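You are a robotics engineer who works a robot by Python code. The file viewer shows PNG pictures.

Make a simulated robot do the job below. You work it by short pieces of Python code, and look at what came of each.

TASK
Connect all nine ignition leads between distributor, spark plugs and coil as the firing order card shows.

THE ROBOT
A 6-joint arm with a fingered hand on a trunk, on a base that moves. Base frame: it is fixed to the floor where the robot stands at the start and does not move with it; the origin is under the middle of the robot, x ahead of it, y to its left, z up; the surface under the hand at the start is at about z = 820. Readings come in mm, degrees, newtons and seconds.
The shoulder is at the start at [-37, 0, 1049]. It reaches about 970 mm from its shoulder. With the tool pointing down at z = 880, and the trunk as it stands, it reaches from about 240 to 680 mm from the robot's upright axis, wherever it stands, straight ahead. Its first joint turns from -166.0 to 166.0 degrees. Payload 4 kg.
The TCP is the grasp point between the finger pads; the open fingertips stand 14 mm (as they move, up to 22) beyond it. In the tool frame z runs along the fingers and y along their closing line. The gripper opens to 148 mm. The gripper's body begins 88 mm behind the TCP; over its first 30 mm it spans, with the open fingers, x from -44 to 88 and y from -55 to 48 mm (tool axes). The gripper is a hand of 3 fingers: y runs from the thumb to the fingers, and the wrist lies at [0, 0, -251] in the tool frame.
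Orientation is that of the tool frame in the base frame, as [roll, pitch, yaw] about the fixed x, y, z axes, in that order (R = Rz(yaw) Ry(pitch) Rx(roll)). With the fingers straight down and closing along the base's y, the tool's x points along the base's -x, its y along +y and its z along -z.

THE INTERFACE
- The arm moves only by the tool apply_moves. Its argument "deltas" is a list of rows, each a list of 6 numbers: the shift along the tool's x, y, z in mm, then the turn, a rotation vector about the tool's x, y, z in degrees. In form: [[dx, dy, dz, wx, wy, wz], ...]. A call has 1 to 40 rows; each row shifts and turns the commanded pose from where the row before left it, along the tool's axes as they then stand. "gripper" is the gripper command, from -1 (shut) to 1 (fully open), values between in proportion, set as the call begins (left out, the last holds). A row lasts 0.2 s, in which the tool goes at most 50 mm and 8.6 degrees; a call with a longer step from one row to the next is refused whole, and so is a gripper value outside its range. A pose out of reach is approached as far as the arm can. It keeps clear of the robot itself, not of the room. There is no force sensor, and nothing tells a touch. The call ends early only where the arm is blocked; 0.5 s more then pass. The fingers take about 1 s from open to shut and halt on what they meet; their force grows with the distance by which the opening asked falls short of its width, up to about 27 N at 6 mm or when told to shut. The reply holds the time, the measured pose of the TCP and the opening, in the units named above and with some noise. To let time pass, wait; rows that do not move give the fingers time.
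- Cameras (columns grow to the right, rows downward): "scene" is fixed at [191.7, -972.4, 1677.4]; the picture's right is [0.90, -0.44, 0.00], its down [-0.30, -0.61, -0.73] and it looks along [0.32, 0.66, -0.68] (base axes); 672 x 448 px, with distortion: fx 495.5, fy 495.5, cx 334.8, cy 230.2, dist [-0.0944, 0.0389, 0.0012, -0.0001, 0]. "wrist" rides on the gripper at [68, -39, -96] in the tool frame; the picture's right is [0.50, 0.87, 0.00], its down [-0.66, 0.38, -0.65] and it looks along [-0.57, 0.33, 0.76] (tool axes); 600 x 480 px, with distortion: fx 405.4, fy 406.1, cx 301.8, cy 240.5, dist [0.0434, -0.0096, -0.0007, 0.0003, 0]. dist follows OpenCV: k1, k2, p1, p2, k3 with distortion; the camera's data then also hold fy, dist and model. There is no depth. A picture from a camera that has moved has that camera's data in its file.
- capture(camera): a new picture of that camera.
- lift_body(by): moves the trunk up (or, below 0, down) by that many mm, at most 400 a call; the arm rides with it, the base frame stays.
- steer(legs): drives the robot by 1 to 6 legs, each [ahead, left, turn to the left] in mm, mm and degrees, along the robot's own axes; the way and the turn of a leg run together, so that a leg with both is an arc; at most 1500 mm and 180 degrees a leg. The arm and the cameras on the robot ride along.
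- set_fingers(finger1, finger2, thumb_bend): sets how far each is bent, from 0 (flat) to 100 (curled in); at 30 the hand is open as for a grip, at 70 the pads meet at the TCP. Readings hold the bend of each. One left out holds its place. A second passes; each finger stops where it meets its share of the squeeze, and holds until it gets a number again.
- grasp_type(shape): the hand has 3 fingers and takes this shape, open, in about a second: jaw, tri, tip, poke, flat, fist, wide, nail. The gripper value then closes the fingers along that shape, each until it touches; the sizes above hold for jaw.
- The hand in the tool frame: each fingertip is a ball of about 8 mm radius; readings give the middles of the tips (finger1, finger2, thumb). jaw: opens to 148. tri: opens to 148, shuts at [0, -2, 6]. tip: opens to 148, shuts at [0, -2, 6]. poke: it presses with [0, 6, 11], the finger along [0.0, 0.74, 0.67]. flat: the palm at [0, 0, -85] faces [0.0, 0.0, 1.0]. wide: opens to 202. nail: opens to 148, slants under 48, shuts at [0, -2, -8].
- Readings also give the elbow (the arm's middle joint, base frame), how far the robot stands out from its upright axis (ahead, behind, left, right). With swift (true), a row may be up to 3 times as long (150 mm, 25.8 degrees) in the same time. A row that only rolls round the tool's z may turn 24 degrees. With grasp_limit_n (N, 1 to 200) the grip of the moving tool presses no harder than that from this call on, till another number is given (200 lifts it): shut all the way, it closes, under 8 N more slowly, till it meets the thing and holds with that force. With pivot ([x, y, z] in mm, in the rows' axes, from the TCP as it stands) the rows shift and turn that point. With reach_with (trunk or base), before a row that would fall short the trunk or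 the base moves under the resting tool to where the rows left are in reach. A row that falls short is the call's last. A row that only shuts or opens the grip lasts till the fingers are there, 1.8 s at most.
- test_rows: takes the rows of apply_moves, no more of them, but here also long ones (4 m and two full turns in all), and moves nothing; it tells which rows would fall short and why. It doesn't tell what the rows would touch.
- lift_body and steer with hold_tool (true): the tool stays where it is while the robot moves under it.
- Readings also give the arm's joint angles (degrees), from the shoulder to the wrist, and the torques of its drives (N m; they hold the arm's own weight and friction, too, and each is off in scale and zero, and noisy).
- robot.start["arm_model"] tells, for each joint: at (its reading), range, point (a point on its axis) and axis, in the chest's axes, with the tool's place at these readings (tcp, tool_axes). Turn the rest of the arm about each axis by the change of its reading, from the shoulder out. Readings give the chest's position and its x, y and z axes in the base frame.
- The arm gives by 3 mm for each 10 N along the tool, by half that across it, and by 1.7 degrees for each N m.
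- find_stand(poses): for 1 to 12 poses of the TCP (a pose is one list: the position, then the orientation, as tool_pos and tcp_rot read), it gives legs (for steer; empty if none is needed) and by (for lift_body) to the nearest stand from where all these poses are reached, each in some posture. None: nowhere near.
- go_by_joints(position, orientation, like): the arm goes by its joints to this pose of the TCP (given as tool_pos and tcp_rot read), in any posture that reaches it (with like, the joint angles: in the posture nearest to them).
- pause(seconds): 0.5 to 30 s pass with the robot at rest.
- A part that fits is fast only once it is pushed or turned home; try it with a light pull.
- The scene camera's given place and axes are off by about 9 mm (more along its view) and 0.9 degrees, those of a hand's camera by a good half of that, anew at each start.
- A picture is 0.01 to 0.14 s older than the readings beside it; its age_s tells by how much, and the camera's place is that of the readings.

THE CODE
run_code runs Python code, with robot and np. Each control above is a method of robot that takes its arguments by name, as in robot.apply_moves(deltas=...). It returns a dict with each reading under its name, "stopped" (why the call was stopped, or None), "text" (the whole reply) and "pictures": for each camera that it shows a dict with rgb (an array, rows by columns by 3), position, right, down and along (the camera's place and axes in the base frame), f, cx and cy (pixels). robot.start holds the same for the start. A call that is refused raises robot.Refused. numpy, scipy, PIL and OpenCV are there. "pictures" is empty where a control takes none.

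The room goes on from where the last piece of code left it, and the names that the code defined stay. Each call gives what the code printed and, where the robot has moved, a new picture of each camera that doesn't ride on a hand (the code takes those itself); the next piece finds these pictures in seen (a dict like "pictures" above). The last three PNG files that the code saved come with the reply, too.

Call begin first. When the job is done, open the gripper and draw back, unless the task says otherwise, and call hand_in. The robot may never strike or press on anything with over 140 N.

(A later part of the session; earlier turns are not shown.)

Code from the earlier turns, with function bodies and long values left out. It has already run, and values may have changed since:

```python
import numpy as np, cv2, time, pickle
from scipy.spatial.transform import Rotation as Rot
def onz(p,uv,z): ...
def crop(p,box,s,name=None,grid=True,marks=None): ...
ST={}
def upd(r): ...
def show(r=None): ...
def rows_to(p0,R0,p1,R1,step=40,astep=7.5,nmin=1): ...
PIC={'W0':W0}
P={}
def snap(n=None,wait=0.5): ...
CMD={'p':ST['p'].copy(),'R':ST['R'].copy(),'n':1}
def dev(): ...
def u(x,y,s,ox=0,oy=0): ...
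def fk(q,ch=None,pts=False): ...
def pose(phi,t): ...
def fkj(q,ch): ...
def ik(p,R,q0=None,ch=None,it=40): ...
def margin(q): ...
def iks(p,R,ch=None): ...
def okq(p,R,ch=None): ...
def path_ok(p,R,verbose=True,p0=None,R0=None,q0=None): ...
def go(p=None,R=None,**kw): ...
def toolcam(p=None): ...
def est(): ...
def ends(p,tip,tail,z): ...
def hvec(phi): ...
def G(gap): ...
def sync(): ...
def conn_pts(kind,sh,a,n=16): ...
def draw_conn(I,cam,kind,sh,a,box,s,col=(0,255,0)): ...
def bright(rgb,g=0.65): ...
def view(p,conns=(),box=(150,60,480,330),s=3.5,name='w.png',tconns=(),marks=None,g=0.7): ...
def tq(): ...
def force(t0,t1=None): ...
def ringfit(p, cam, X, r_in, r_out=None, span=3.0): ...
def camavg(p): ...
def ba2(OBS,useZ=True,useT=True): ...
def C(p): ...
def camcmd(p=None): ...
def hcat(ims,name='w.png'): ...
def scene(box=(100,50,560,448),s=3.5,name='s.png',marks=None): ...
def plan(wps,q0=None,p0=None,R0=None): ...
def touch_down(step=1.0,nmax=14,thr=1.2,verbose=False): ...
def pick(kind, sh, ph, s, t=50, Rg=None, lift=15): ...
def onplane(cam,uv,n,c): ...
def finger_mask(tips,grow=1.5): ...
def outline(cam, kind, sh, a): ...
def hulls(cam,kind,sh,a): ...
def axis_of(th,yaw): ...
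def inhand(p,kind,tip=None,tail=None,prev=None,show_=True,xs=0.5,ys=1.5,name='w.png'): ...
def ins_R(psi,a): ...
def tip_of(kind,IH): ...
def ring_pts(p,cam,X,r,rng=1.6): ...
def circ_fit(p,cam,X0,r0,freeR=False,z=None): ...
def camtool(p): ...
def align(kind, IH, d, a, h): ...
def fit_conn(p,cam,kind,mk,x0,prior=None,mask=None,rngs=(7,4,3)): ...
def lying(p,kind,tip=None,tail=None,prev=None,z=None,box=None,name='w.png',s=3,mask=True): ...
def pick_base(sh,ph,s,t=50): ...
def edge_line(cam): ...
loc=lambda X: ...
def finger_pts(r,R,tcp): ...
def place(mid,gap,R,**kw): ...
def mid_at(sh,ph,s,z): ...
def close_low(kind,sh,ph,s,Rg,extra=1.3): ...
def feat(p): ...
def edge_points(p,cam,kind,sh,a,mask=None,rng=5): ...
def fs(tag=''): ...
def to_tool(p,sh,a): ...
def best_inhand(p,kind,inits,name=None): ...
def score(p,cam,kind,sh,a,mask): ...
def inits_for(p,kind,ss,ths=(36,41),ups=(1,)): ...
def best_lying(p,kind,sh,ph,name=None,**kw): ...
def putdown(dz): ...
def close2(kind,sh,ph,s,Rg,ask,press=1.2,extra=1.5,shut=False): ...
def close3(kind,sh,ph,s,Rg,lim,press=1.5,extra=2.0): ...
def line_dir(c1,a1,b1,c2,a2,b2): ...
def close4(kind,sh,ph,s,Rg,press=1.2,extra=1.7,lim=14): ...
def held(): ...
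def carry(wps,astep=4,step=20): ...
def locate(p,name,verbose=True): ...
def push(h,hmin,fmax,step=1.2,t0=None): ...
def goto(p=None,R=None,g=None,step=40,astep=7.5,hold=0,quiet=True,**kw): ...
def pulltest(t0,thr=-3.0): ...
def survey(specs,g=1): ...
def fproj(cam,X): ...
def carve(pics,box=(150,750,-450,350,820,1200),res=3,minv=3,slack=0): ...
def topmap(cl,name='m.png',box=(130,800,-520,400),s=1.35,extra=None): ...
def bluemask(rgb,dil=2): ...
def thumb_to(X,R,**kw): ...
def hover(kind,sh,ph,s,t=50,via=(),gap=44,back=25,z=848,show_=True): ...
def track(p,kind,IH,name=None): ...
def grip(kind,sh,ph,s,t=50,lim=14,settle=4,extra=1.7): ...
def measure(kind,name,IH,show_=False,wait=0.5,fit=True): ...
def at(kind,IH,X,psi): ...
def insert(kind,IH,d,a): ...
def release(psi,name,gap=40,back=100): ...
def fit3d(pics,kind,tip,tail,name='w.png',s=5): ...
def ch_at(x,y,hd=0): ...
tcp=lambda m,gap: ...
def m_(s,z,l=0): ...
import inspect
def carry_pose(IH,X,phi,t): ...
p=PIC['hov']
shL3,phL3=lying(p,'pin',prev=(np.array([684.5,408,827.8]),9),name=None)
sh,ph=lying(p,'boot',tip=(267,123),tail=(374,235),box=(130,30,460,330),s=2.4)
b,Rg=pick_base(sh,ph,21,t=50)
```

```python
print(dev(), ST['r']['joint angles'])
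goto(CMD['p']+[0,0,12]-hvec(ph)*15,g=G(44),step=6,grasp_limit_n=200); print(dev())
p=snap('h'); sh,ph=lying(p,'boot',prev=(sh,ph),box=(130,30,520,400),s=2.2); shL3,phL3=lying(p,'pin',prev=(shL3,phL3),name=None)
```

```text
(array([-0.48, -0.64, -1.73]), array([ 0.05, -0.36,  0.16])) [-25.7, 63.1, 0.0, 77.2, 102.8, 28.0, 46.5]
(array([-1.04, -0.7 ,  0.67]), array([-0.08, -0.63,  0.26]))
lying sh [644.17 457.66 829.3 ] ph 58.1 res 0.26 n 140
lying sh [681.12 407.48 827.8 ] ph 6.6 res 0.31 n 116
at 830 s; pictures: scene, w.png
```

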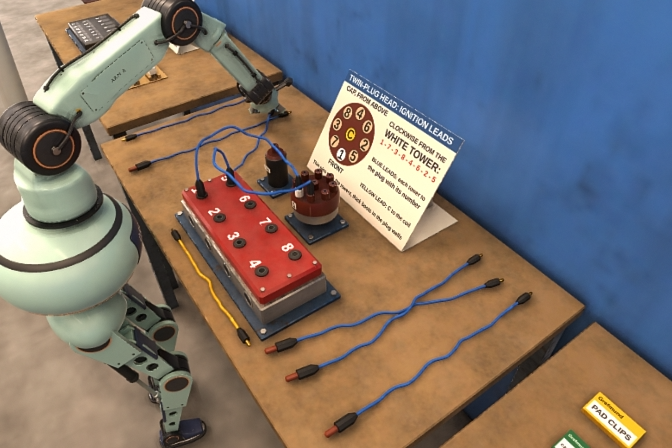

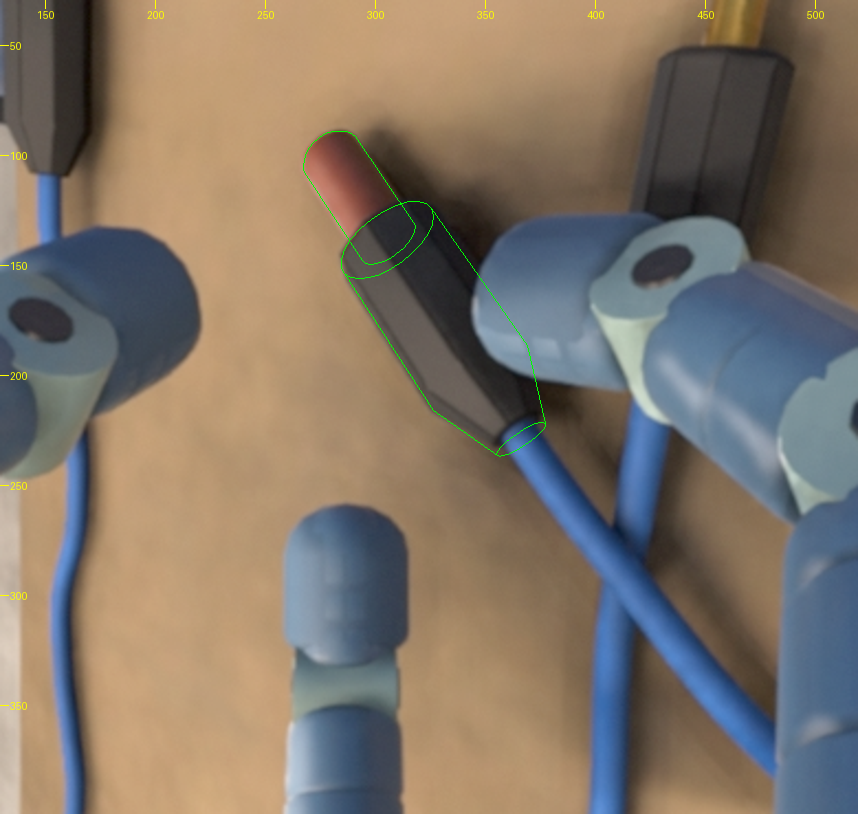

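```python
Rs=pose(52,33); right=hvec(ph-90)
c=sh-8*hvec(ph)+31*right; c[2]=834
tcp=lambda m,R: m-R@np.array([0,4,6.])
print(okq(tcp(c,Rs),Rs),okq(tcp(c-55*right,Rs),Rs))
go(tcp(c+[0,0,35],Rs),Rs,g=-1,step=10,grasp_limit_n=10,hold=2); sync()
go(tcp(c+[0,0,6],Rs),step=6); print(dev()); go(tcp(c,Rs),step=3); print(dev())
go(tcp(c-48*right,Rs),step=5); print(dev())
go(CMD['p']+right*6+[0,0,25],step=8)
sh=sh-40*right
b,Rg=pick_base(sh,58,21,t=50); go(b+[0,0,28]-hvec(58)*28,Rg,g=G(44),step=10,grasp_limit_n=200)
p=snap('h'); sh,ph=best_lying(p,'boot',sh,ph,name='w.png',box=(130,30,520,400),s=2.2)
```

```text
60/  20/ 130   69/  14/ 130
path: margin 39 jump 28 min|q5| 19 end [-29.  63.   0.  63.  28.  22. 133.]
Traceback (most recent call last):
  File "code120", line 6, in <module>
    go(tcp(c+[0,0,35],Rs),Rs,g=-1,step=10,grasp_limit_n=10,hold=2); sync()
    ~~^^^^^^^^^^^^^^^^^^^^^^^^^^^^^^^^^^^^^^^^^^^^^^^^^^^^^^^^^^^^
  File "code15", line 14, in go
    if not ok: raise RuntimeError('path not ok')
               ^^^^^^^^^^^^^^^^^^^^^^^^^^^^^^^^^
RuntimeError: path not ok
at 830 s; pictures: none, as the robot has not moved
```

```python
goto(tcp(c+[0,0,35],Rs),Rs,g=-1,step=6,astep=1.5,grasp_limit_n=10,hold=2); sync()
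go(tcp(c+[0,0,6],Rs),step=6); print(dev()); go(tcp(c,Rs),step=3); print(dev())
go(tcp(c-48*right,Rs),step=5); print(dev())
go(CMD['p']+right*6+[0,0,25],step=8)
sh=sh-40*right
b,Rg=pick_base(sh,58,21,t=50); goto(b+[0,0,28]-hvec(58)*28,Rg,g=G(44),step=6,astep=1.5,grasp_limit_n=200)
p=snap('h'); sh,ph=best_lying(p,'boot',sh,ph,name='w.png',box=(130,30,520,400),s=2.2)
```

```text
(array([ 1.29, -0.95,  1.29]), array([-0.03, -0.02,  0.02]))
(array([ 1.19, -2.45,  2.59]), array([ 0.05, -0.08,  0.02]))
dev [ 0.64 -1.72 10.09] [ 0.31 -0.4  -0.08]
(array([ 0.64, -1.72, 10.09]), array([ 0.31, -0.4 , -0.08]))
score 37 lying sh [604.13 482.46 829.3 ] ph 34.7 res 0.39 n 35
at 842 s; pictures: scene, w.png
```

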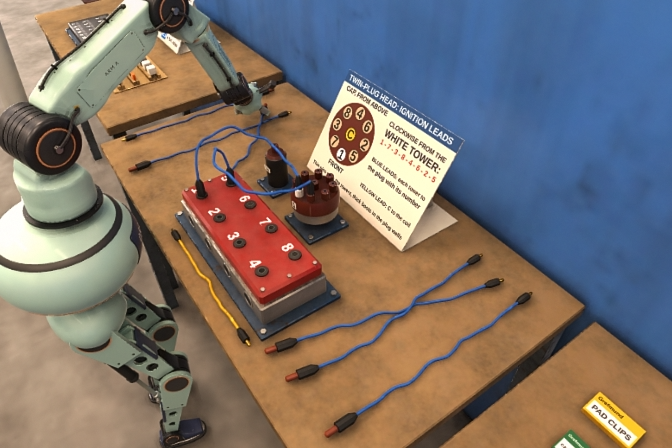

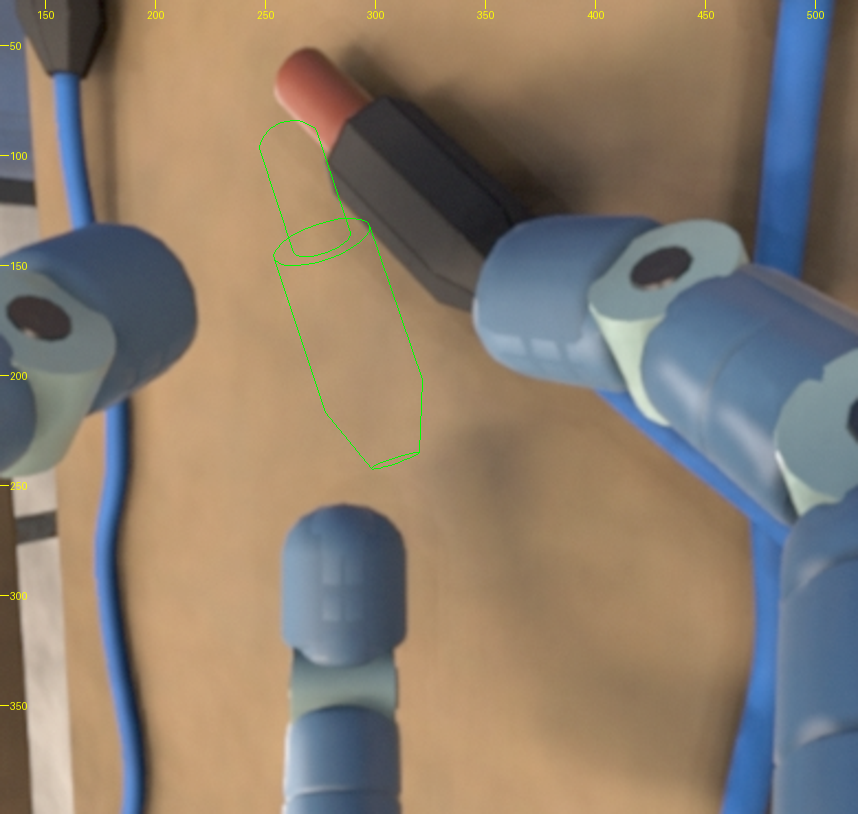

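```python
cam=C(p); A=onz(cam,(262,58),829.3); Bq=onz(cam,(292,89),829.3); print(A,Bq)
ph=np.degrees(np.arctan2(*(A-Bq)[1::-1])); sh=A-23*hvec(ph)
sh,ph=lying(p,'boot',prev=(sh,ph),box=(130,0,520,330),s=2.2)
```

```text
[635.7  495.79 829.3 ] [624.7  476.62 829.3 ]
lying sh [622.4  473.43 829.3 ] ph 60.0 res 0.42 n 126
at 842 s; pictures: w.png
```

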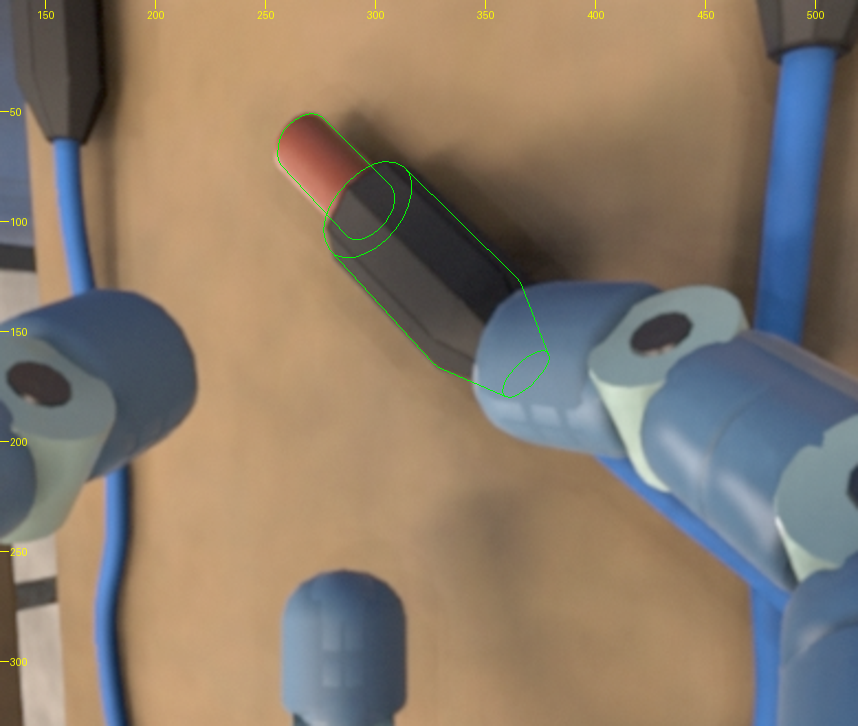

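```python
b,Rg=pick_base(sh,ph,22,t=45)
goto(b+[0,0,28]-hvec(ph)*15,Rg,g=G(38),step=6,astep=1.5); sync()
IH=grip('boot',sh,ph,22,t=45,lim=16,settle=0.5)
```

```text
contact 840.7 [-1.11 -1.46  3.22] [ 0.56 -0.97  0.32]
ask 23.2 [66.0, 67.0, 65.0] [[14.8, 5.4, 3.5], [-14.2, 6.9, 4.6], [0.4, -13.5, 4.3]]
shut 23.6 [66.0, 67.0, 65.0] [[14.4, 6.5, 4.5], [-14.5, 5.9, 3.9], [-0.6, -12.7, 3.5]]
[ 0.33  0.7  -0.39]
score 105 inhand sh [-0.15 -8.97 20.78] theta 42.1 yaw 0.0 tip [ -0.15 -24.4   37.84] res 0.26 n 111 | finger s [22.45 22.49 10.31] up [-0.55  0.3  14.36]
track score 107 theta 41.9 yaw 0.0 tip [ -0.15 -24.3   37.91] s [22.44 22.49 10.37] up [-0.63  0.21 14.33]
 22.4 [66.0, 66.0, 65.0] [[14.4, 6.5, 4.5], [-14.5, 5.9, 3.9], [-0.6, -12.7, 3.5]]
at 854 s; pictures: scene, w.png
```

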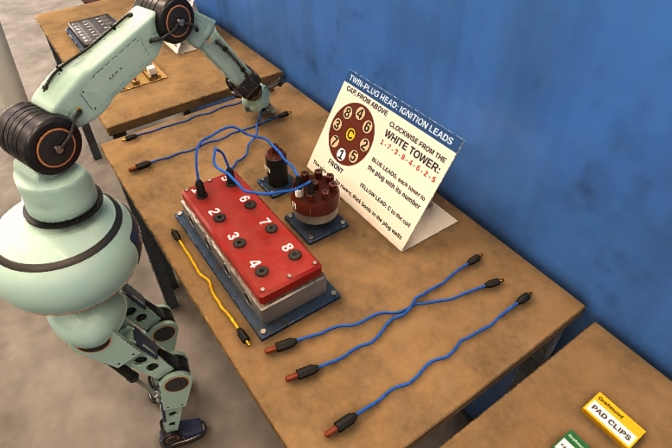

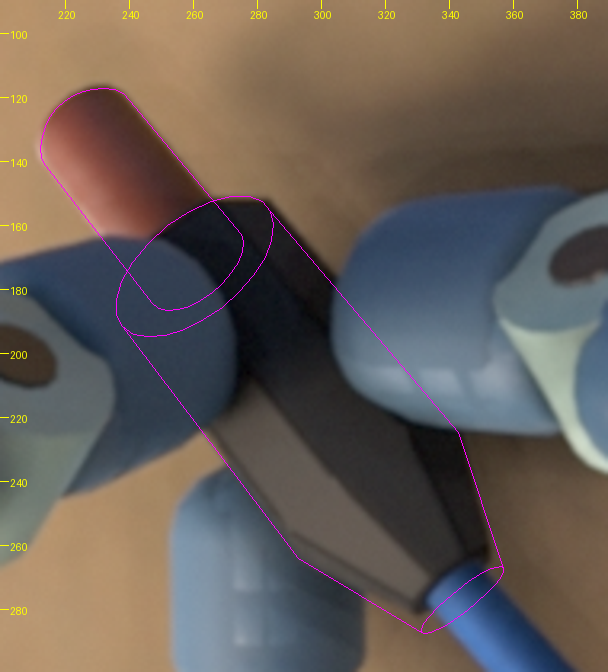

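```python
Rn=pose(54,48)
shw=CMD['p']+CMD['R']@IH[0]; new=shw+hvec(38)*80; pn=new-Rn@IH[0]; print(shw,new,okq(pn,Rn),okq(pn-[0,0,14],Rn)); 
ok,q=plan([(pn,Rn),(pn-[0,0,13],Rn)])
if ok:
    goto(pn,Rn,step=5,astep=1.5); fs(); goto(CMD['p']+[0,0,-11],step=3); print(dev())
    goto(CMD['p']+[0,0,2],g=G(40),hold=3,grasp_limit_n=200); goto(CMD['p']+[0,0,40]-hvec(54)*30,step=8); sync()
    p=snap('h'); shB2,phB2=best_lying(p,'boot',np.r_[new[:2],829.3],54,name='w.png',box=(130,0,520,330),s=2)
```

```text
[621.83 472.75 844.61] [684.87 522.01 844.61]   59/  14/  76   58/  14/  74
path: margin 48 jump 12 min|q5| 14 end [-32.  70.   0.  60.  87.  14.  76.]
path: margin 46 jump 1 min|q5| 15 end [-32.  72.   0.  59.  88.  15.  75.]
 22.7 [66.0, 66.0, 65.0] [[15.2, 8.7, 3.2], [-14.5, 5.9, 3.9], [-0.6, -12.7, 3.5]]
(array([ 0.6 , -0.17,  1.63]), array([0.1, 0.3, 0.1]))
score 108 lying sh [687.7  522.99 829.3 ] ph 50.7 res 0.37 n 137
at 862 s; pictures: scene, w.png
```

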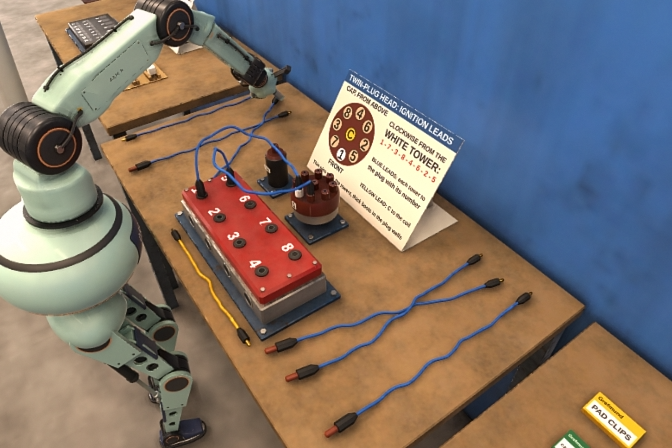

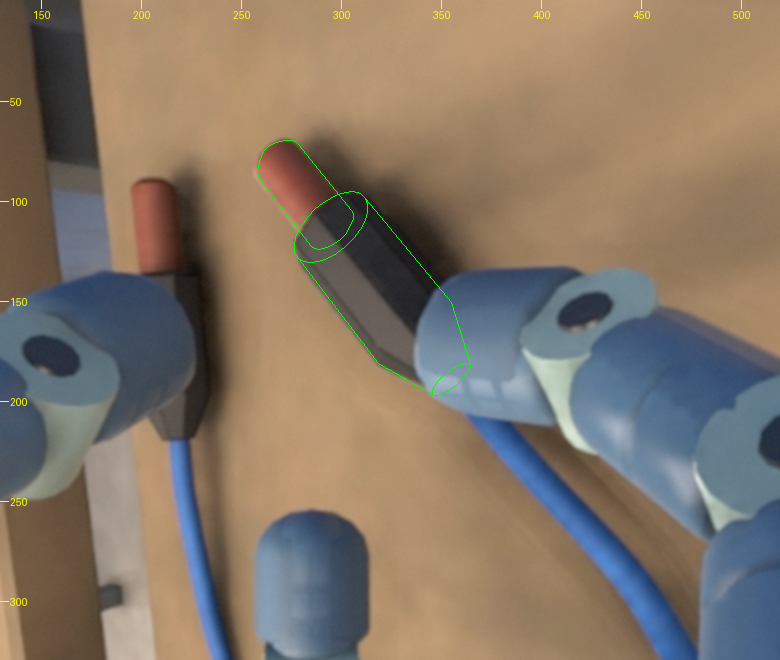

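```python
goto(CMD['p']+[-60,-60,80],pose(75,35),step=12,astep=2.5)
sh=np.array([358.,136,827.8]);ph=217
via=[(np.array([480,320,1020.]),pose(140,20)),(np.array([430,220,960.]),pose(205,40))]
sh,ph=hover('pin',sh,ph,18,via=via,gap=40,z=852)
```

```text
path: margin 50 jump 4 min|q5| 36 end [-26.  38.   0.  82.  18.  65.  58.]
path: margin 24 jump 5 min|q5| 68 end [-27.  52.   0.  73.  -0.  91.   3.]
path: margin 24 jump 3 min|q5| 90 end [-27.  57.   0.  78.  -9.  90.  -5.]
path: margin 27 jump 2 min|q5| 86 end [-27.  61.   0.  79.  -9.  86.  -4.]
numpy/_core/fromnumeric.py:3860: RuntimeWarning: Mean of empty slice.
  return _methods._mean(a, axis=axis, dtype=dtype,
numpy/_core/_methods.py:144: RuntimeWarning: invalid value encountered in scalar divide
  ret = ret.dtype.type(ret / rcount)
score 23 lying sh [347.07 129.92 827.8 ] ph 227.9 res 0.09 n 30
at 873 s; pictures: scene, w.png
```

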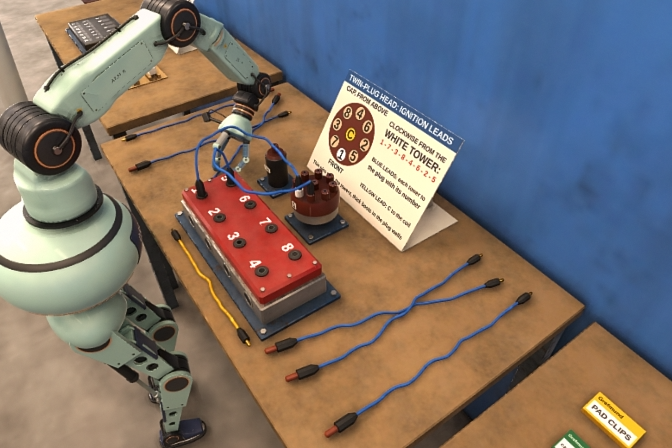

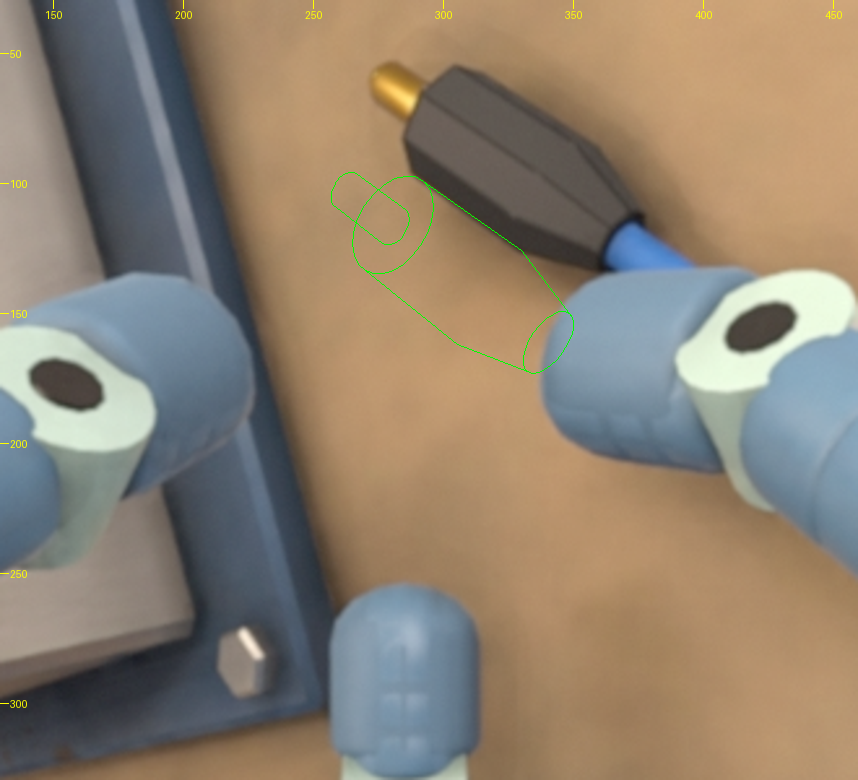

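```python
p=PIC['hov']; sh,ph=lying(p,'pin',tip=(274,58),tail=(370,122),name=None)
place(mid_at(sh,ph,40,846),38,pose(ph,50),step=8,astep=3); sync()
p=snap('hov'); sh,ph=best_lying(p,'pin',sh,ph,name='w.png',box=(130,30,520,380),s=2.2)
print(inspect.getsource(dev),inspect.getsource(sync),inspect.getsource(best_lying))
```

```text
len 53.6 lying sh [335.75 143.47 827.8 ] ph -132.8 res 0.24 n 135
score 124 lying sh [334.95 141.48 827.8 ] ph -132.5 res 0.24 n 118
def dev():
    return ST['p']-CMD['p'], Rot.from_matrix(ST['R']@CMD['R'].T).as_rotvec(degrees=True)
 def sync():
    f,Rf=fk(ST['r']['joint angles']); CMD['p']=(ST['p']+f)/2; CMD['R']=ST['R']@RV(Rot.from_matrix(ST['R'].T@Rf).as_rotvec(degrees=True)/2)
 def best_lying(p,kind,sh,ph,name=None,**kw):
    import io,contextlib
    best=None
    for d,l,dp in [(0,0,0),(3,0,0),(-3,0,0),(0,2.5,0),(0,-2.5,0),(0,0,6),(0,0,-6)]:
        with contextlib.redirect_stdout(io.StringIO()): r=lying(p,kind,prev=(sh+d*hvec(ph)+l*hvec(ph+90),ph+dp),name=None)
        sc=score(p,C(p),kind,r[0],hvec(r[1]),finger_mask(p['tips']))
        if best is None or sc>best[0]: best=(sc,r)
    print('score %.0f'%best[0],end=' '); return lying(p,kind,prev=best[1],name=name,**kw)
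at 875 s; pictures: scene, w.png
```

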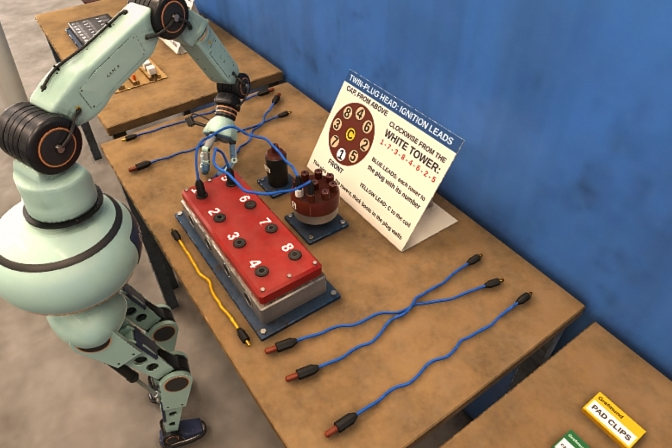

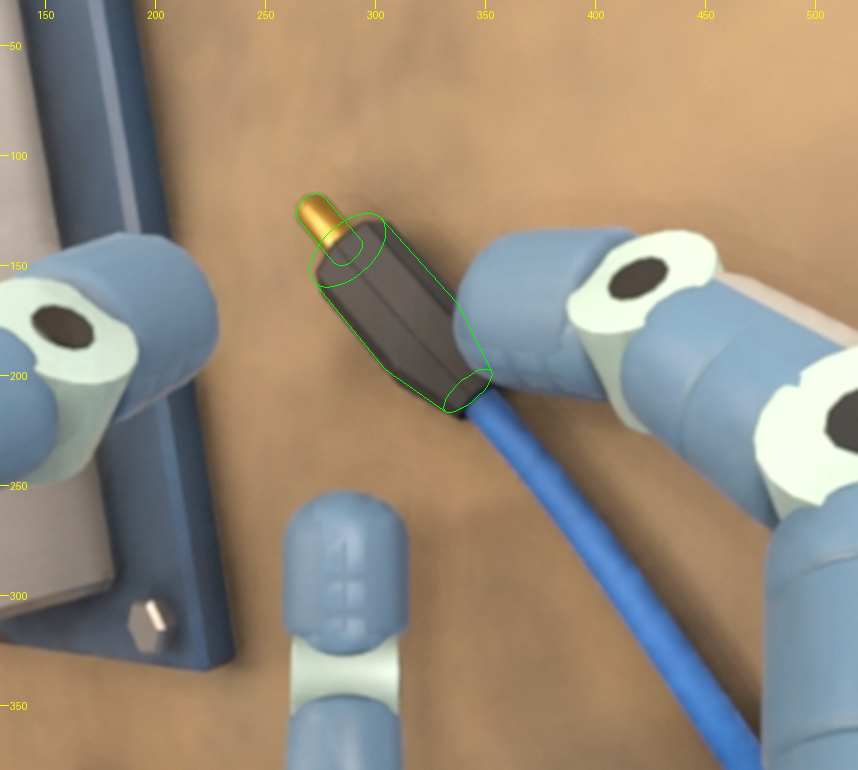

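```python
def close4(kind,sh,ph,s,Rg,press=1.2,extra=1.7,lim=14):
    gap={'pin':30,'boot':34}[kind]
    place(mid_at(sh,ph,s+4.5,835),gap,Rg,hold=2,step=5)
    e=(dev()[0]+fk(ST['r']['joint angles'])[0]-CMD['p'])/2; e[2]=0; print('offset',e)
    goto(CMD['p']-np.clip(e,-3,3)*0.8+[0,0,-2],hold=1)
    F,t0=touch_down(step=0.8,thr=press); print('contact',round(CMD['p'][2],1),F,dev()[0])
    goto(CMD['p']+[0,0,-extra],g=G({'pin':19,'boot':21}[kind]),hold=3,grasp_limit_n=lim); fs('ask')
    goto(g=-1,hold=3); fs('shut'); print(force(t0))
IH=grip('pin',sh,ph,17.5,settle=2)
psi=280
wps=[carry_pose(IH,[340,170,900],228,45),
     carry_pose(IH,[400,200,1040],240,15),
     carry_pose(IH,[470,170,1130],260,-15),
     at('pin',IH,[560,20,1120],psi),
     at('pin',IH,P['t6']+[10,20,90],psi),
     at('pin',IH,P['t6']+[0,0,30],psi)]
print(plan(wps+[at('pin',IH,P['t6']+[0,0,-25],psi)]))
```

```text
offset [ 0.66 -0.79  0.  ]
contact 840.3 [0.41 0.67 2.09] [ 0.79 -1.26  0.63]
ask 19.4 [65.0, 65.0, 65.0] [[16.9, 9.0, 5.9], [-16.3, 7.8, 6.5], [-0.2, -18.2, 5.6]]
shut 10.5 [67.0, 66.0, 69.0] [[12.8, 6.9, 4.9], [-14.3, 7.0, 5.1], [-0.1, -8.1, 4.5]]
[-0.57  0.46  0.9 ]
score 84 inhand sh [-0.77 -2.44 20.68] theta 34.1 yaw 0.0 tip [-0.77 -9.9  31.69] res 0.25 n 81 | finger s [18.55 16.59 10.22] up [ 1.65  1.52 13.76]
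track score 87 theta 35.8 yaw -0.0 tip [ -0.19 -10.22  30.32] s [17.79 15.9   8.89] up [ 0.69  0.57 13.38]
 9.9 [67.0, 66.0, 69.0] [[13.3, 7.4, 4.7], [-13.8, 6.4, 6.3], [-0.1, -8.1, 4.5]]
path: margin 35 jump 4 min|q5| 79 end [-34.  51.   0.  90. -12.  80.  -6.]
path: margin 37 jump 5 min|q5| 67 end [-33.  22.   0. 100. -10.  67. -22.]
path: margin 44 jump 8 min|q5| 59 end [-14.   9.   0. 102.  15.  59. -73.]
path: margin 29 jump 10 min|q5| 61 end [  14.   32.    0.   76.   33.   86. -122.]
path: margin 20 jump 5 min|q5| 87 end [  26.   51.    0.   53.   30.   95. -130.]
path: margin 23 jump 3 min|q5| 90 end [  28.   54.    0.   57.   30.   90. -134.]
path: margin 28 jump 2 min|q5| 85 end [  27.   58.    0.   58.   30.   85. -137.]
(np.True_, array([  27.33,   58.34,    0.  ,   57.51,   29.78,   84.95, -136.86]))
at 887 s; pictures: scene, w.png
```

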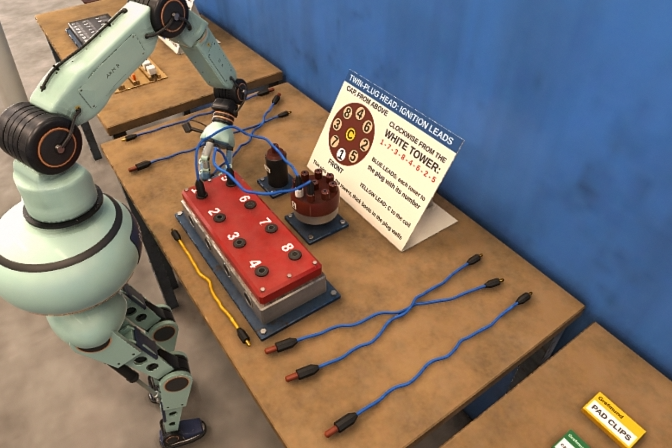

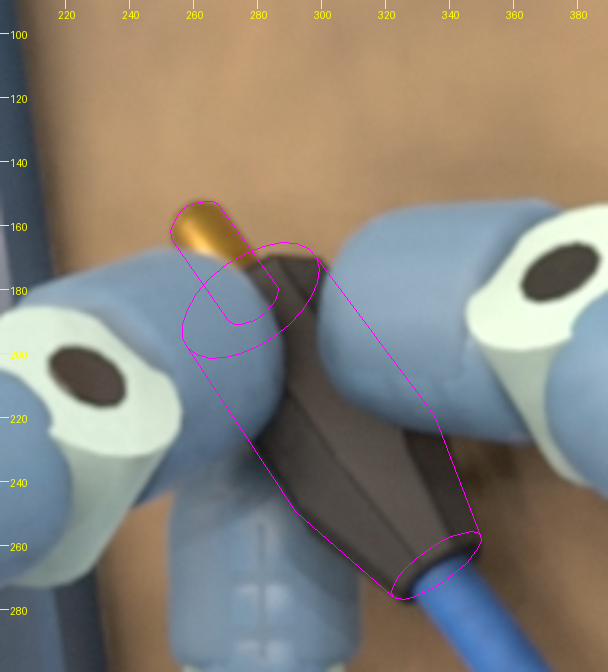

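```python
carry(wps); sync()
IH,d,a=measure('pin','t6',IH,True)
```

```text
path: margin 35 jump 4 min|q5| 79 end [-34.  51.   0.  90. -12.  80.  -6.]
path: margin 37 jump 5 min|q5| 67 end [-33.  22.   0. 100. -10.  67. -22.]
path: margin 44 jump 8 min|q5| 59 end [-14.   9.   0. 102.  15.  59. -73.]
path: margin 29 jump 10 min|q5| 61 end [  14.   32.    0.   76.   33.   86. -122.]
path: margin 20 jump 5 min|q5| 87 end [  26.   51.    0.   53.   30.   95. -130.]
path: margin 23 jump 3 min|q5| 90 end [  28.   54.    0.   57.   30.   90. -134.]
LOST 5.0 [71.0, 71.0, 71.0] [[6.4, 5.5, 3.3], [-6.9, 5.2, 4.8], [0.7, -6.4, 5.1]]
Traceback (most recent call last):
  File "code128", line 2, in <module>
    carry(wps); sync()
    ~~~~~^^^^^
  File "code72", line 9, in carry
    if not held(): fs('LOST'); raise RuntimeError('lost')
                               ^^^^^^^^^^^^^^^^^^^^^^^^^^
RuntimeError: lost
at 898 s; pictures: scene
```

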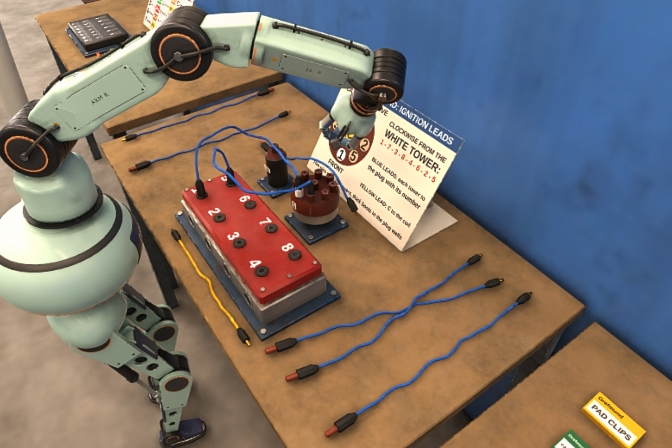

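```python
print(CMD['p'])
p=snap('lost'); scene(box=(220,90,420,270),s=5,name='s.png'); crop(bright(p['rgb'],0.7),(0,0,600,480),1.7,'w.png')
```

```text
[ 596.95 -134.48 1077.7 ]
at 899 s; pictures: scene, s.png, w.png
```

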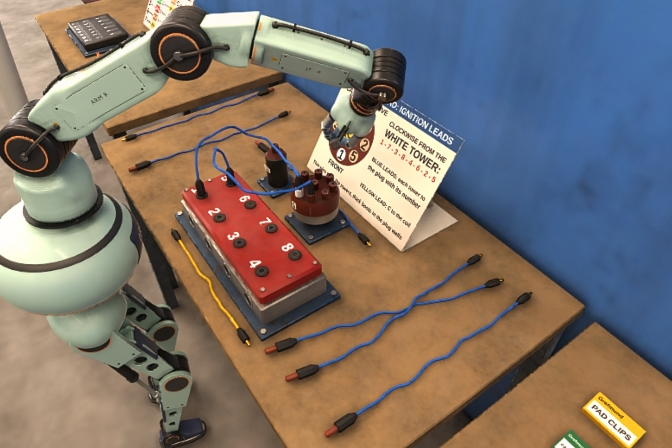

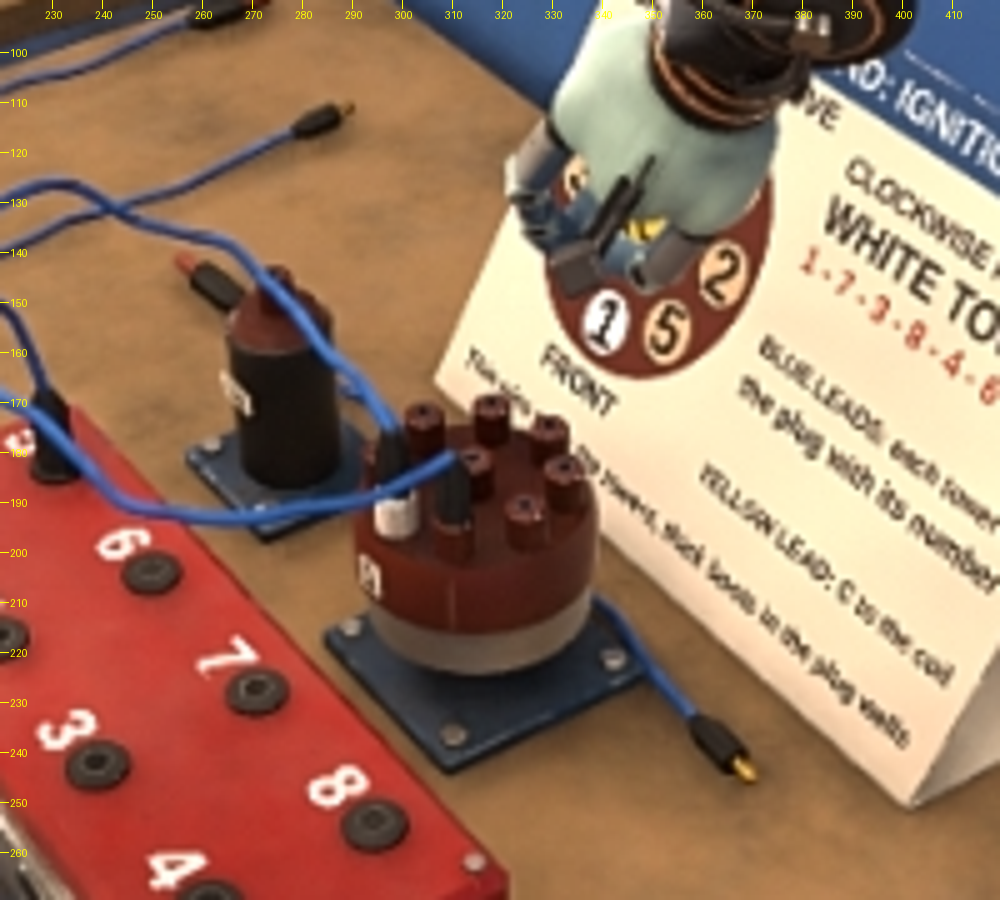

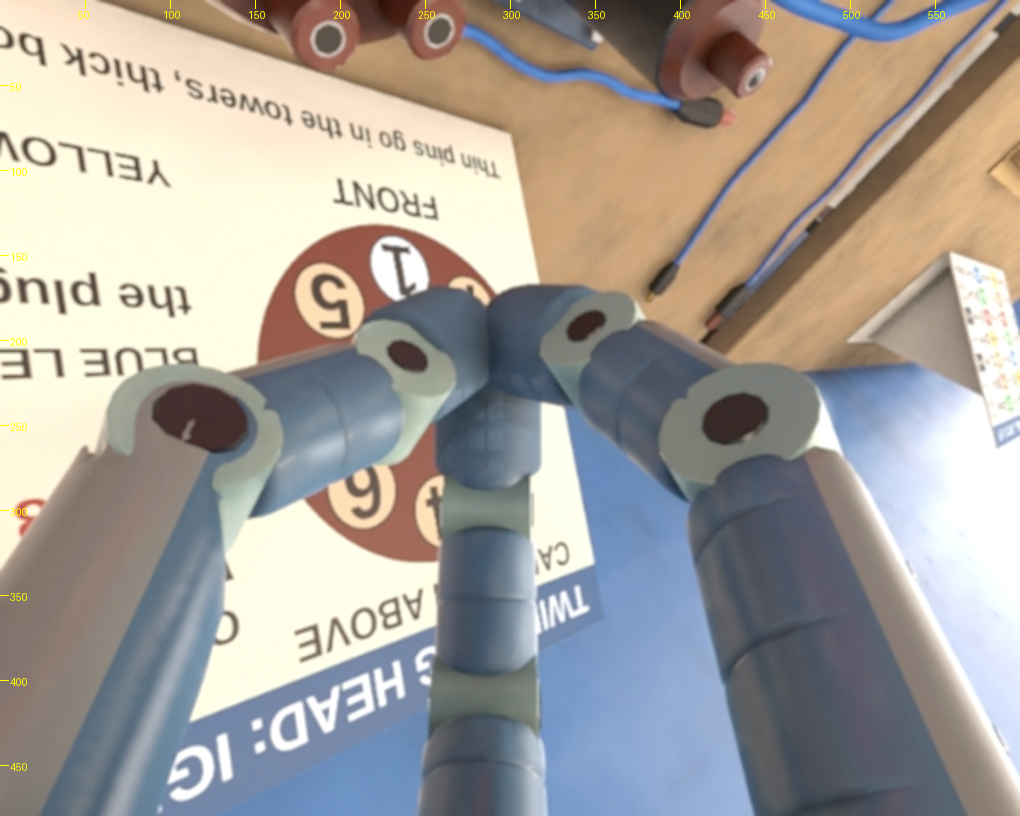

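```python
am=robot.start['arm_model']; print(am if not isinstance(am,dict) else {k:v for k,v in am.items()})
b,Rg=pick_base(shL3,phL3,18)
for q0 in ([-30,60,0,75,90,-20,90],[-30,60,0,75,-90,20,-90]):
    print(ik(b,Rg,np.array(q0,float)))
```

```text
{'at': [-24.69, -10.02, 0.0, 103.34, -4.39, 77.33, -64.68], 'range': [[-164.0, 164.0], [-84.0, 118.0], [0.0, 0.0], [2.0, 147.0], [-164.0, 164.0], [-115.0, 115.0], [-172.0, 172.0]], 'point': [[30.0, 0.0, -167.5], [30.0, 0.0, 0.0], [12.3, -8.2, 110.6], [4.8, -11.6, 375.3], [107.2, 35.5, 406.9], [320.3, 133.5, 393.3], [332.8, 133.5, 324.4]], 'axis': [[0.0, 0.0, -1.0], [-0.4178, 0.9085, 0.0], [0.0, 0.0, 0.0], [-0.4178, 0.9085, 0.0], [0.907, 0.4171, -0.0579], [-0.4206, 0.904, -0.0765], [0.1791, 0.0001, -0.9838]], 'slides': [False, False, False, False, False, False, False], 'tcp': [365.2, 133.5, 146.6], 'tool_axes': [[-0.9838, 0.0001, -0.1791], [0.0001, 1.0, 0.0001], [0.1791, 0.0001, -0.9838]]}
(array([-38.88,  65.65,   0.  ,  76.21,  67.94, -28.4 , 134.69]), np.float64(0.010181302326748208))
(array([ -38.89,   65.66,    0.  ,   76.2 , -112.05,   28.41,  -45.32]), np.float64(0.01021779630939444))
at 899 s; pictures: none, as the robot has not moved
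```

```python
go(CMD['p']+[-20,20,70],g=G(40),grasp_limit_n=200)
go([500,250,1150],pose(250,0),astep=6); go([480,320,1080],pose(160,10),astep=7); go([500,340,1060],pose(70,25),astep=7); show()
def joints_to(q):
    p_,R_=fk(np.array(q,float)); r=upd(robot.go_by_joints(position=[float(x) for x in p_],orientation=[float(x) for x in Rot.from_matrix(R_).as_euler('xyz',degrees=True)],like=[float(x) for x in q])); sync(); 
    if r['stopped']: print(r['text'][:400])
    return r
Rg=pose(phL3,50); b,_=pick_base(shL3,phL3,18)
qA,e=ik(b+[-70,-10,130],Rg,np.array([-38,60,0,76,68,-28,135.])); print(qA,e)
joints_to(qA); show()
sh,ph=hover('pin',shL3,phL3,18,gap=40)
```

```text
t 908.7 pos [501.4, 337.2, 1058.8] rot [-154.9, 0.0, -19.7] gap 39.3 bend [59.0, 59.0, 60.0] 
  tips [[24.4, 13.6, 6.2], [-24.1, 14.4, 5.9], [0.2, -27.7, 5.9]] 
  q [-28.1, 24.7, 0.0, 100.6, 26.1, 34.7, 118.0] base [28.7, 5.8, 0.2] trunk [-312.0, 5.0]
[-43.46  44.2    0.    97.23  73.9  -30.94 131.96] 0.005070554149040392
t 910.5 pos [592.8, 396.7, 970.2] rot [-130.0, 0.1, -83.3] gap 39.3 bend [59.0, 59.0, 60.0] 
  tips [[24.4, 13.6, 6.2], [-24.1, 14.4, 5.9], [0.2, -27.7, 5.9]] 
  q [-43.5, 44.2, 0.0, 97.1, 74.2, -30.8, 131.6] base [28.7, 5.8, 0.2] trunk [-312.0, 5.0]
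path: margin 38 jump 5 min|q5| 30 end [-41.  55.   0.  87.  70. -30. 134.]
path: margin 35 jump 3 min|q5| 30 end [-40.  61.   0.  83.  66. -30. 137.]
score 113 lying sh [680.73 411.73 827.8 ] ph 13.9 res 0.25 n 130
at 913 s; pictures: scene, w.png
```

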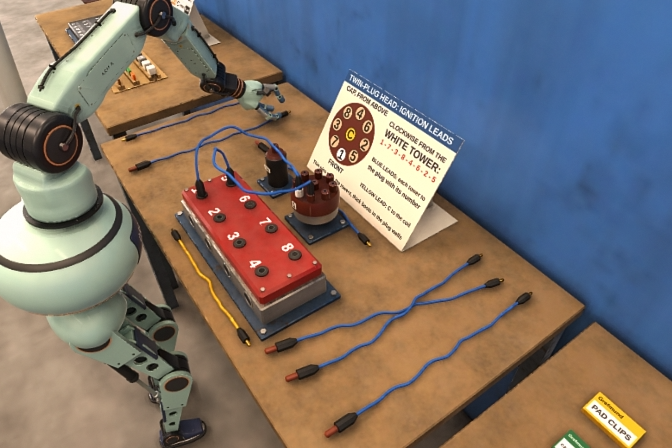

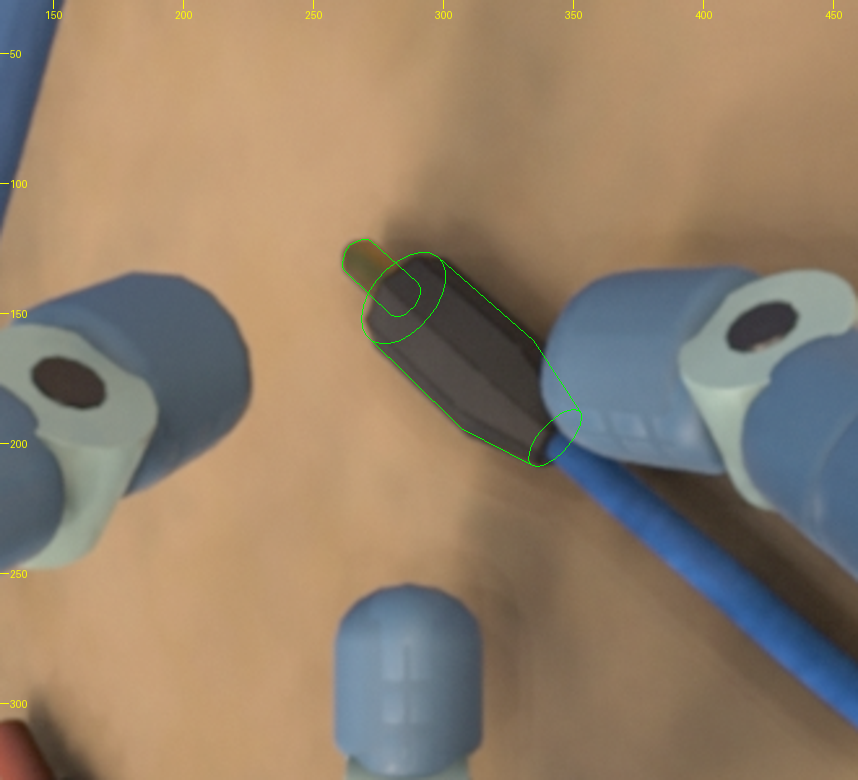

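```python
import io,contextlib
def pinch(kind,sh,ph,s,t=50,gapf=0,lim=14,extra=1.7,lift=10,press=1.2):
    Rg=pose(ph,t); gap={'pin':30,'boot':34}[kind]
    place(mid_at(sh,ph,s+5,839),gap+4,Rg,step=6,astep=2,grasp_limit_n=200)
    place(mid_at(sh,ph,s+4.5,835),gap,Rg,hold=2,step=5)
    e=(dev()[0]+fk(ST['r']['joint angles'])[0]-CMD['p'])/2; e[2]=0
    goto(CMD['p']-np.clip(e,-3,3)*0.8+[0,0,-2],hold=1)
    F,t0=touch_down(step=0.8,thr=press); print('contact',round(CMD['p'][2],1),F,dev()[0])
    goto(CMD['p']+[0,0,-extra],g=G({'pin':19,'boot':21}[kind]),hold=3,grasp_limit_n=lim); fs('ask')
    goto(g=G(gapf),hold=3); fs('shut')
    goto(CMD['p']+[0,0,lift+extra],step=3); p=snap('g1')
    return best_inhand(p,kind,inits_for(p,kind,(s-4,s-1,s+2),ths=(86-t,91-t),ups=(0,2.5)))
def avg_tips(n=6):
    T=[];
    for i in range(n): T.append(upd(robot.pause(seconds=0.5))['fingertips'])
    return np.mean(T,0)
def monitor(kind,IH,n,name='w.png'):
    for i in range(n):
        T=avg_tips(); p=snap('m'); p['tips']=T
        with contextlib.redirect_stdout(io.StringIO()): IH=track(p,kind,IH,name if i==n-1 else None)
        sh_,a=IH; m=np.cross([1,0,0],a); 
        print('t %.0f th %.1f'%(ST['r']['time'],np.degrees(np.arctan2(-a[1],a[2]))),'s',np.round(-(T-sh_)@a,1),'up',np.round((T-sh_)@m,1),'w %.1f fy %.1f thumb %.1f'%(T[0,0]-T[1,0],(T[0,1]+T[1,1])/2,T[2,1]),'gap',ST['r']['finger_gap'],'tip',np.round(tip_of(kind,IH)[1:],1))
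        if not held(): break
    return IH
print([k for k in ST['r'].keys()])
IH=pinch('pin',sh,ph,17.5)
```

```text
['stopped', 'text', 'time', 'tool_pos', 'tcp_rot', 'finger_gap', 'shape', 'bend', 'fingertips', 'joint angles', 'joint torques', 'elbow', 'trunk travel left (down, up)', 'robot x, y, heading', 'stands out', 'chest position', 'chest axes', 'pictures']
contact 837.9 [1.09 1.48 3.58] [-2.94  0.14  3.03]
ask 19.3 [67.0, 67.0, 65.0] [[14.8, 4.6, 4.4], [-13.9, 4.6, 4.8], [0.2, -12.2, 3.2]]
shut 19.7 [68.0, 68.0, 66.0] [[13.3, 5.6, 4.1], [-12.7, 3.8, 3.7], [0.5, -10.4, 1.8]]
score 108 inhand sh [ 0.22 -6.67 20.2 ] theta 36.4 yaw 0.0 tip [  0.23 -14.56  30.91] res 0.21 n 93 | finger s [20.23 20.49 11.83] up [-0.32 -0.14 13.11]
at 925 s; pictures: scene
```

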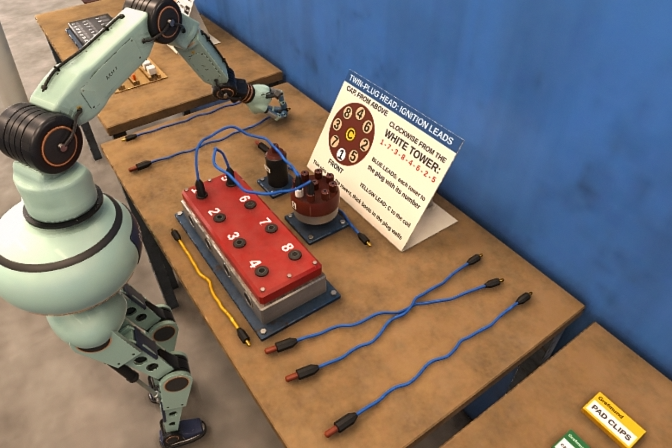

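```python
IH=monitor('pin',IH,10)
```

```text
t 928 th 36.1 s [20.3 20.6 13. ] up [-0.1  0.2 13.5] w 26.1 fy 5.6 thumb -9.6 gap 18.4 tip [-14.2  31.3]
t 932 th 36.4 s [20.1 20.4 12.1] up [-0.4 -0.1 13.4] w 26.1 fy 5.7 thumb -10.2 gap 19.3 tip [-14.5  30.9]
t 935 th 35.9 s [20.2 20.3 11.6] up [ 0.   0.3 14.2] w 26.5 fy 5.6 thumb -10.8 gap 18.7 tip [-13.9  31.4]
t 939 th 35.5 s [20.2 20.2 11.8] up [-0.1  0.1 13.8] w 26.8 fy 5.7 thumb -10.4 gap 18.9 tip [-13.8  31.4]
t 943 th 36.4 s [20.1 20.1 11.7] up [-0.1  0.1 14.6] w 26.8 fy 5.7 thumb -11.1 gap 19.6 tip [-14.1  31. ]
t 946 th 36.4 s [20.  20.  10.9] up [-0.1  0.  14.3] w 26.8 fy 5.7 thumb -11.3 gap 19.6 tip [-14.2  30.9]
t 950 th 36.1 s [20. 20. 11.] up [-0.2 -0.1 14.3] w 26.8 fy 5.7 thumb -11.3 gap 19.7 tip [-14.1  31. ]
t 953 th 35.4 s [20.  20.1 11.2] up [-0.   0.1 14.6] w 26.8 fy 5.7 thumb -11.3 gap 18.8 tip [-13.7  31.3]
t 957 th 34.9 s [20.1 20.1 11.8] up [ 0.   0.2 13.6] w 26.8 fy 5.7 thumb -10.2 gap 18.2 tip [-13.4  31.6]
t 960 th 36.0 s [19.9 19.9 11.7] up [-0.1 -0.  13.6] w 26.8 fy 5.7 thumb -10.2 gap 19.4 tip [-13.9  31. ]
at 960 s; pictures: scene, w.png
```

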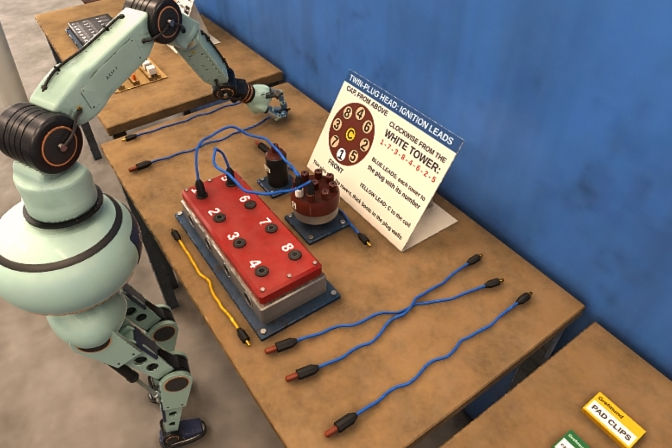

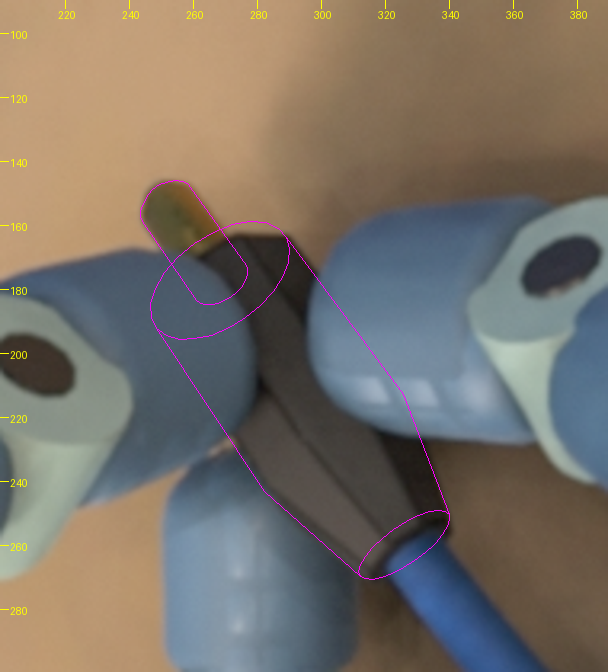

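```python
def carry(wps,astep=4,step=20,gmin=14):
    with contextlib.redirect_stdout(io.StringIO()) as f: ok,q=plan(wps)
    if not ok: print(f.getvalue()); raise RuntimeError('plan')
    out=[]
    for w_ in wps:
        go(*w_,astep=astep,step=step); out.append(ST['r']['finger_gap'])
        if not held(): fs('LOST'); raise RuntimeError('lost')
        if ST['r']['finger_gap']<gmin: fs('SLIPPING'); raise RuntimeError('slipping')
    print('gaps',out); fs('carried')
def head_tilt(R):
    x=R[:,0]; ph_=np.degrees(np.arctan2(x[1],x[0]))+90; h=hvec(ph_); return ph_%360,np.degrees(np.arctan2(R[:,2]@h,-R[2,2])),np.degrees(np.arcsin(x[2]))
def jpath(q0,q1,n):
    return [fk(q0+(q1-q0)*i/n) for i in range(1,n+1)]
def jrows(q1,n):
    q0=np.array(ST['r']['joint angles']); rows=[]; p0,R0=CMD['p'],CMD['R']
    for p_,R_ in jpath(q0,np.array(q1,float),n):
        rows+=rows_to(p0,R0,p_,R_,40,7.5); p0,R0=p_,R_
    return rows
carry([carry_pose(IH,[660,400,900],14,48)])
q0=np.array(ST['r']['joint angles']); print(q0)
p1,R1=carry_pose(IH,[610,330,1020],55,10); q1,e=iks(p1,R1); print(q1,e)
for p_,R_ in jpath(q0,q1,10): print(np.round(p_+R_@tip_of('pin',IH)),np.round(head_tilt(R_)))
rows=jrows(q1,24); print(robot.test_rows(deltas=rows)['text'][:500])
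psi=28
w2=[at('pin',IH,[570,200,1090],55),at('pin',IH,[560,20,1070],psi+12),at('pin',IH,P['t7']+[35,15,45],psi),at('pin',IH,P['t7']+[25,12,16],psi),at('pin',IH,P['t7']+[0,0,14],psi),at('pin',IH,P['t7']+[0,0,-24],psi)]
print(plan(w2,q1,p1,R1))
```

```text
gaps [19.5]
carried 19.5 [68.0, 67.0, 66.0] [[13.3, 5.7, 4.2], [-13.5, 5.6, 4.1], [0.3, -10.7, 1.7]]
[-38.3  51.5   0.   92.2  57.1 -23.8 140. ]
[-26.51  40.49   0.    70.21   3.33  56.55 149.79] 0.001636543310874843
[659. 428. 913.] [20. 46. -3.]
[657. 447. 926.] [26. 45. -4.]
[652. 459. 938.] [32. 42. -5.]
[646. 463. 950.] [37. 39. -6.]
[638. 459. 960.] [42. 36. -6.]
[631. 447. 971.] [46. 32. -5.]
[624. 428. 981.] [49. 27. -4.]
[618. 401. 992.] [52. 22. -3.]
[ 614.  368. 1005.] [54. 16. -2.]
[ 610.  330. 1020.] [55. 10. -0.]
every row is in reach
fingertips at the last pose, as now bent (base frame): [[604.0, 303.0, 1043.0], [583.0, 318.0, 1043.0], [603.0, 324.0, 1048.0]]
path: margin -999 jump 22 min|q5| 64 end [-27.  71.   0.   5. -23. 131. 143.]
path: margin -999 jump 17 min|q5| 128 end [-10.  88.   0. -10. -33. 146. 127.]
path: margin -999 jump 3 min|q5| 146 end [  1.  97.   0. -10. -30. 146. 130.]
path: margin -999 jump 3 min|q5| 147 end [  1. 102.   0. -10. -32. 147. 128.]
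path: margin -999 jump 5 min|q5| 150 end [  3. 108.   0. -10. -39. 152. 118.]
path: margin -999 jump 2 min|q5| 151 end [  3. 111.   0. -10. -37. 151. 121.]
(False, array([  2.63, 111.32,   0.  , -10.  , -36.86, 150.56, 121.28]))
at 962 s; pictures: scene
```

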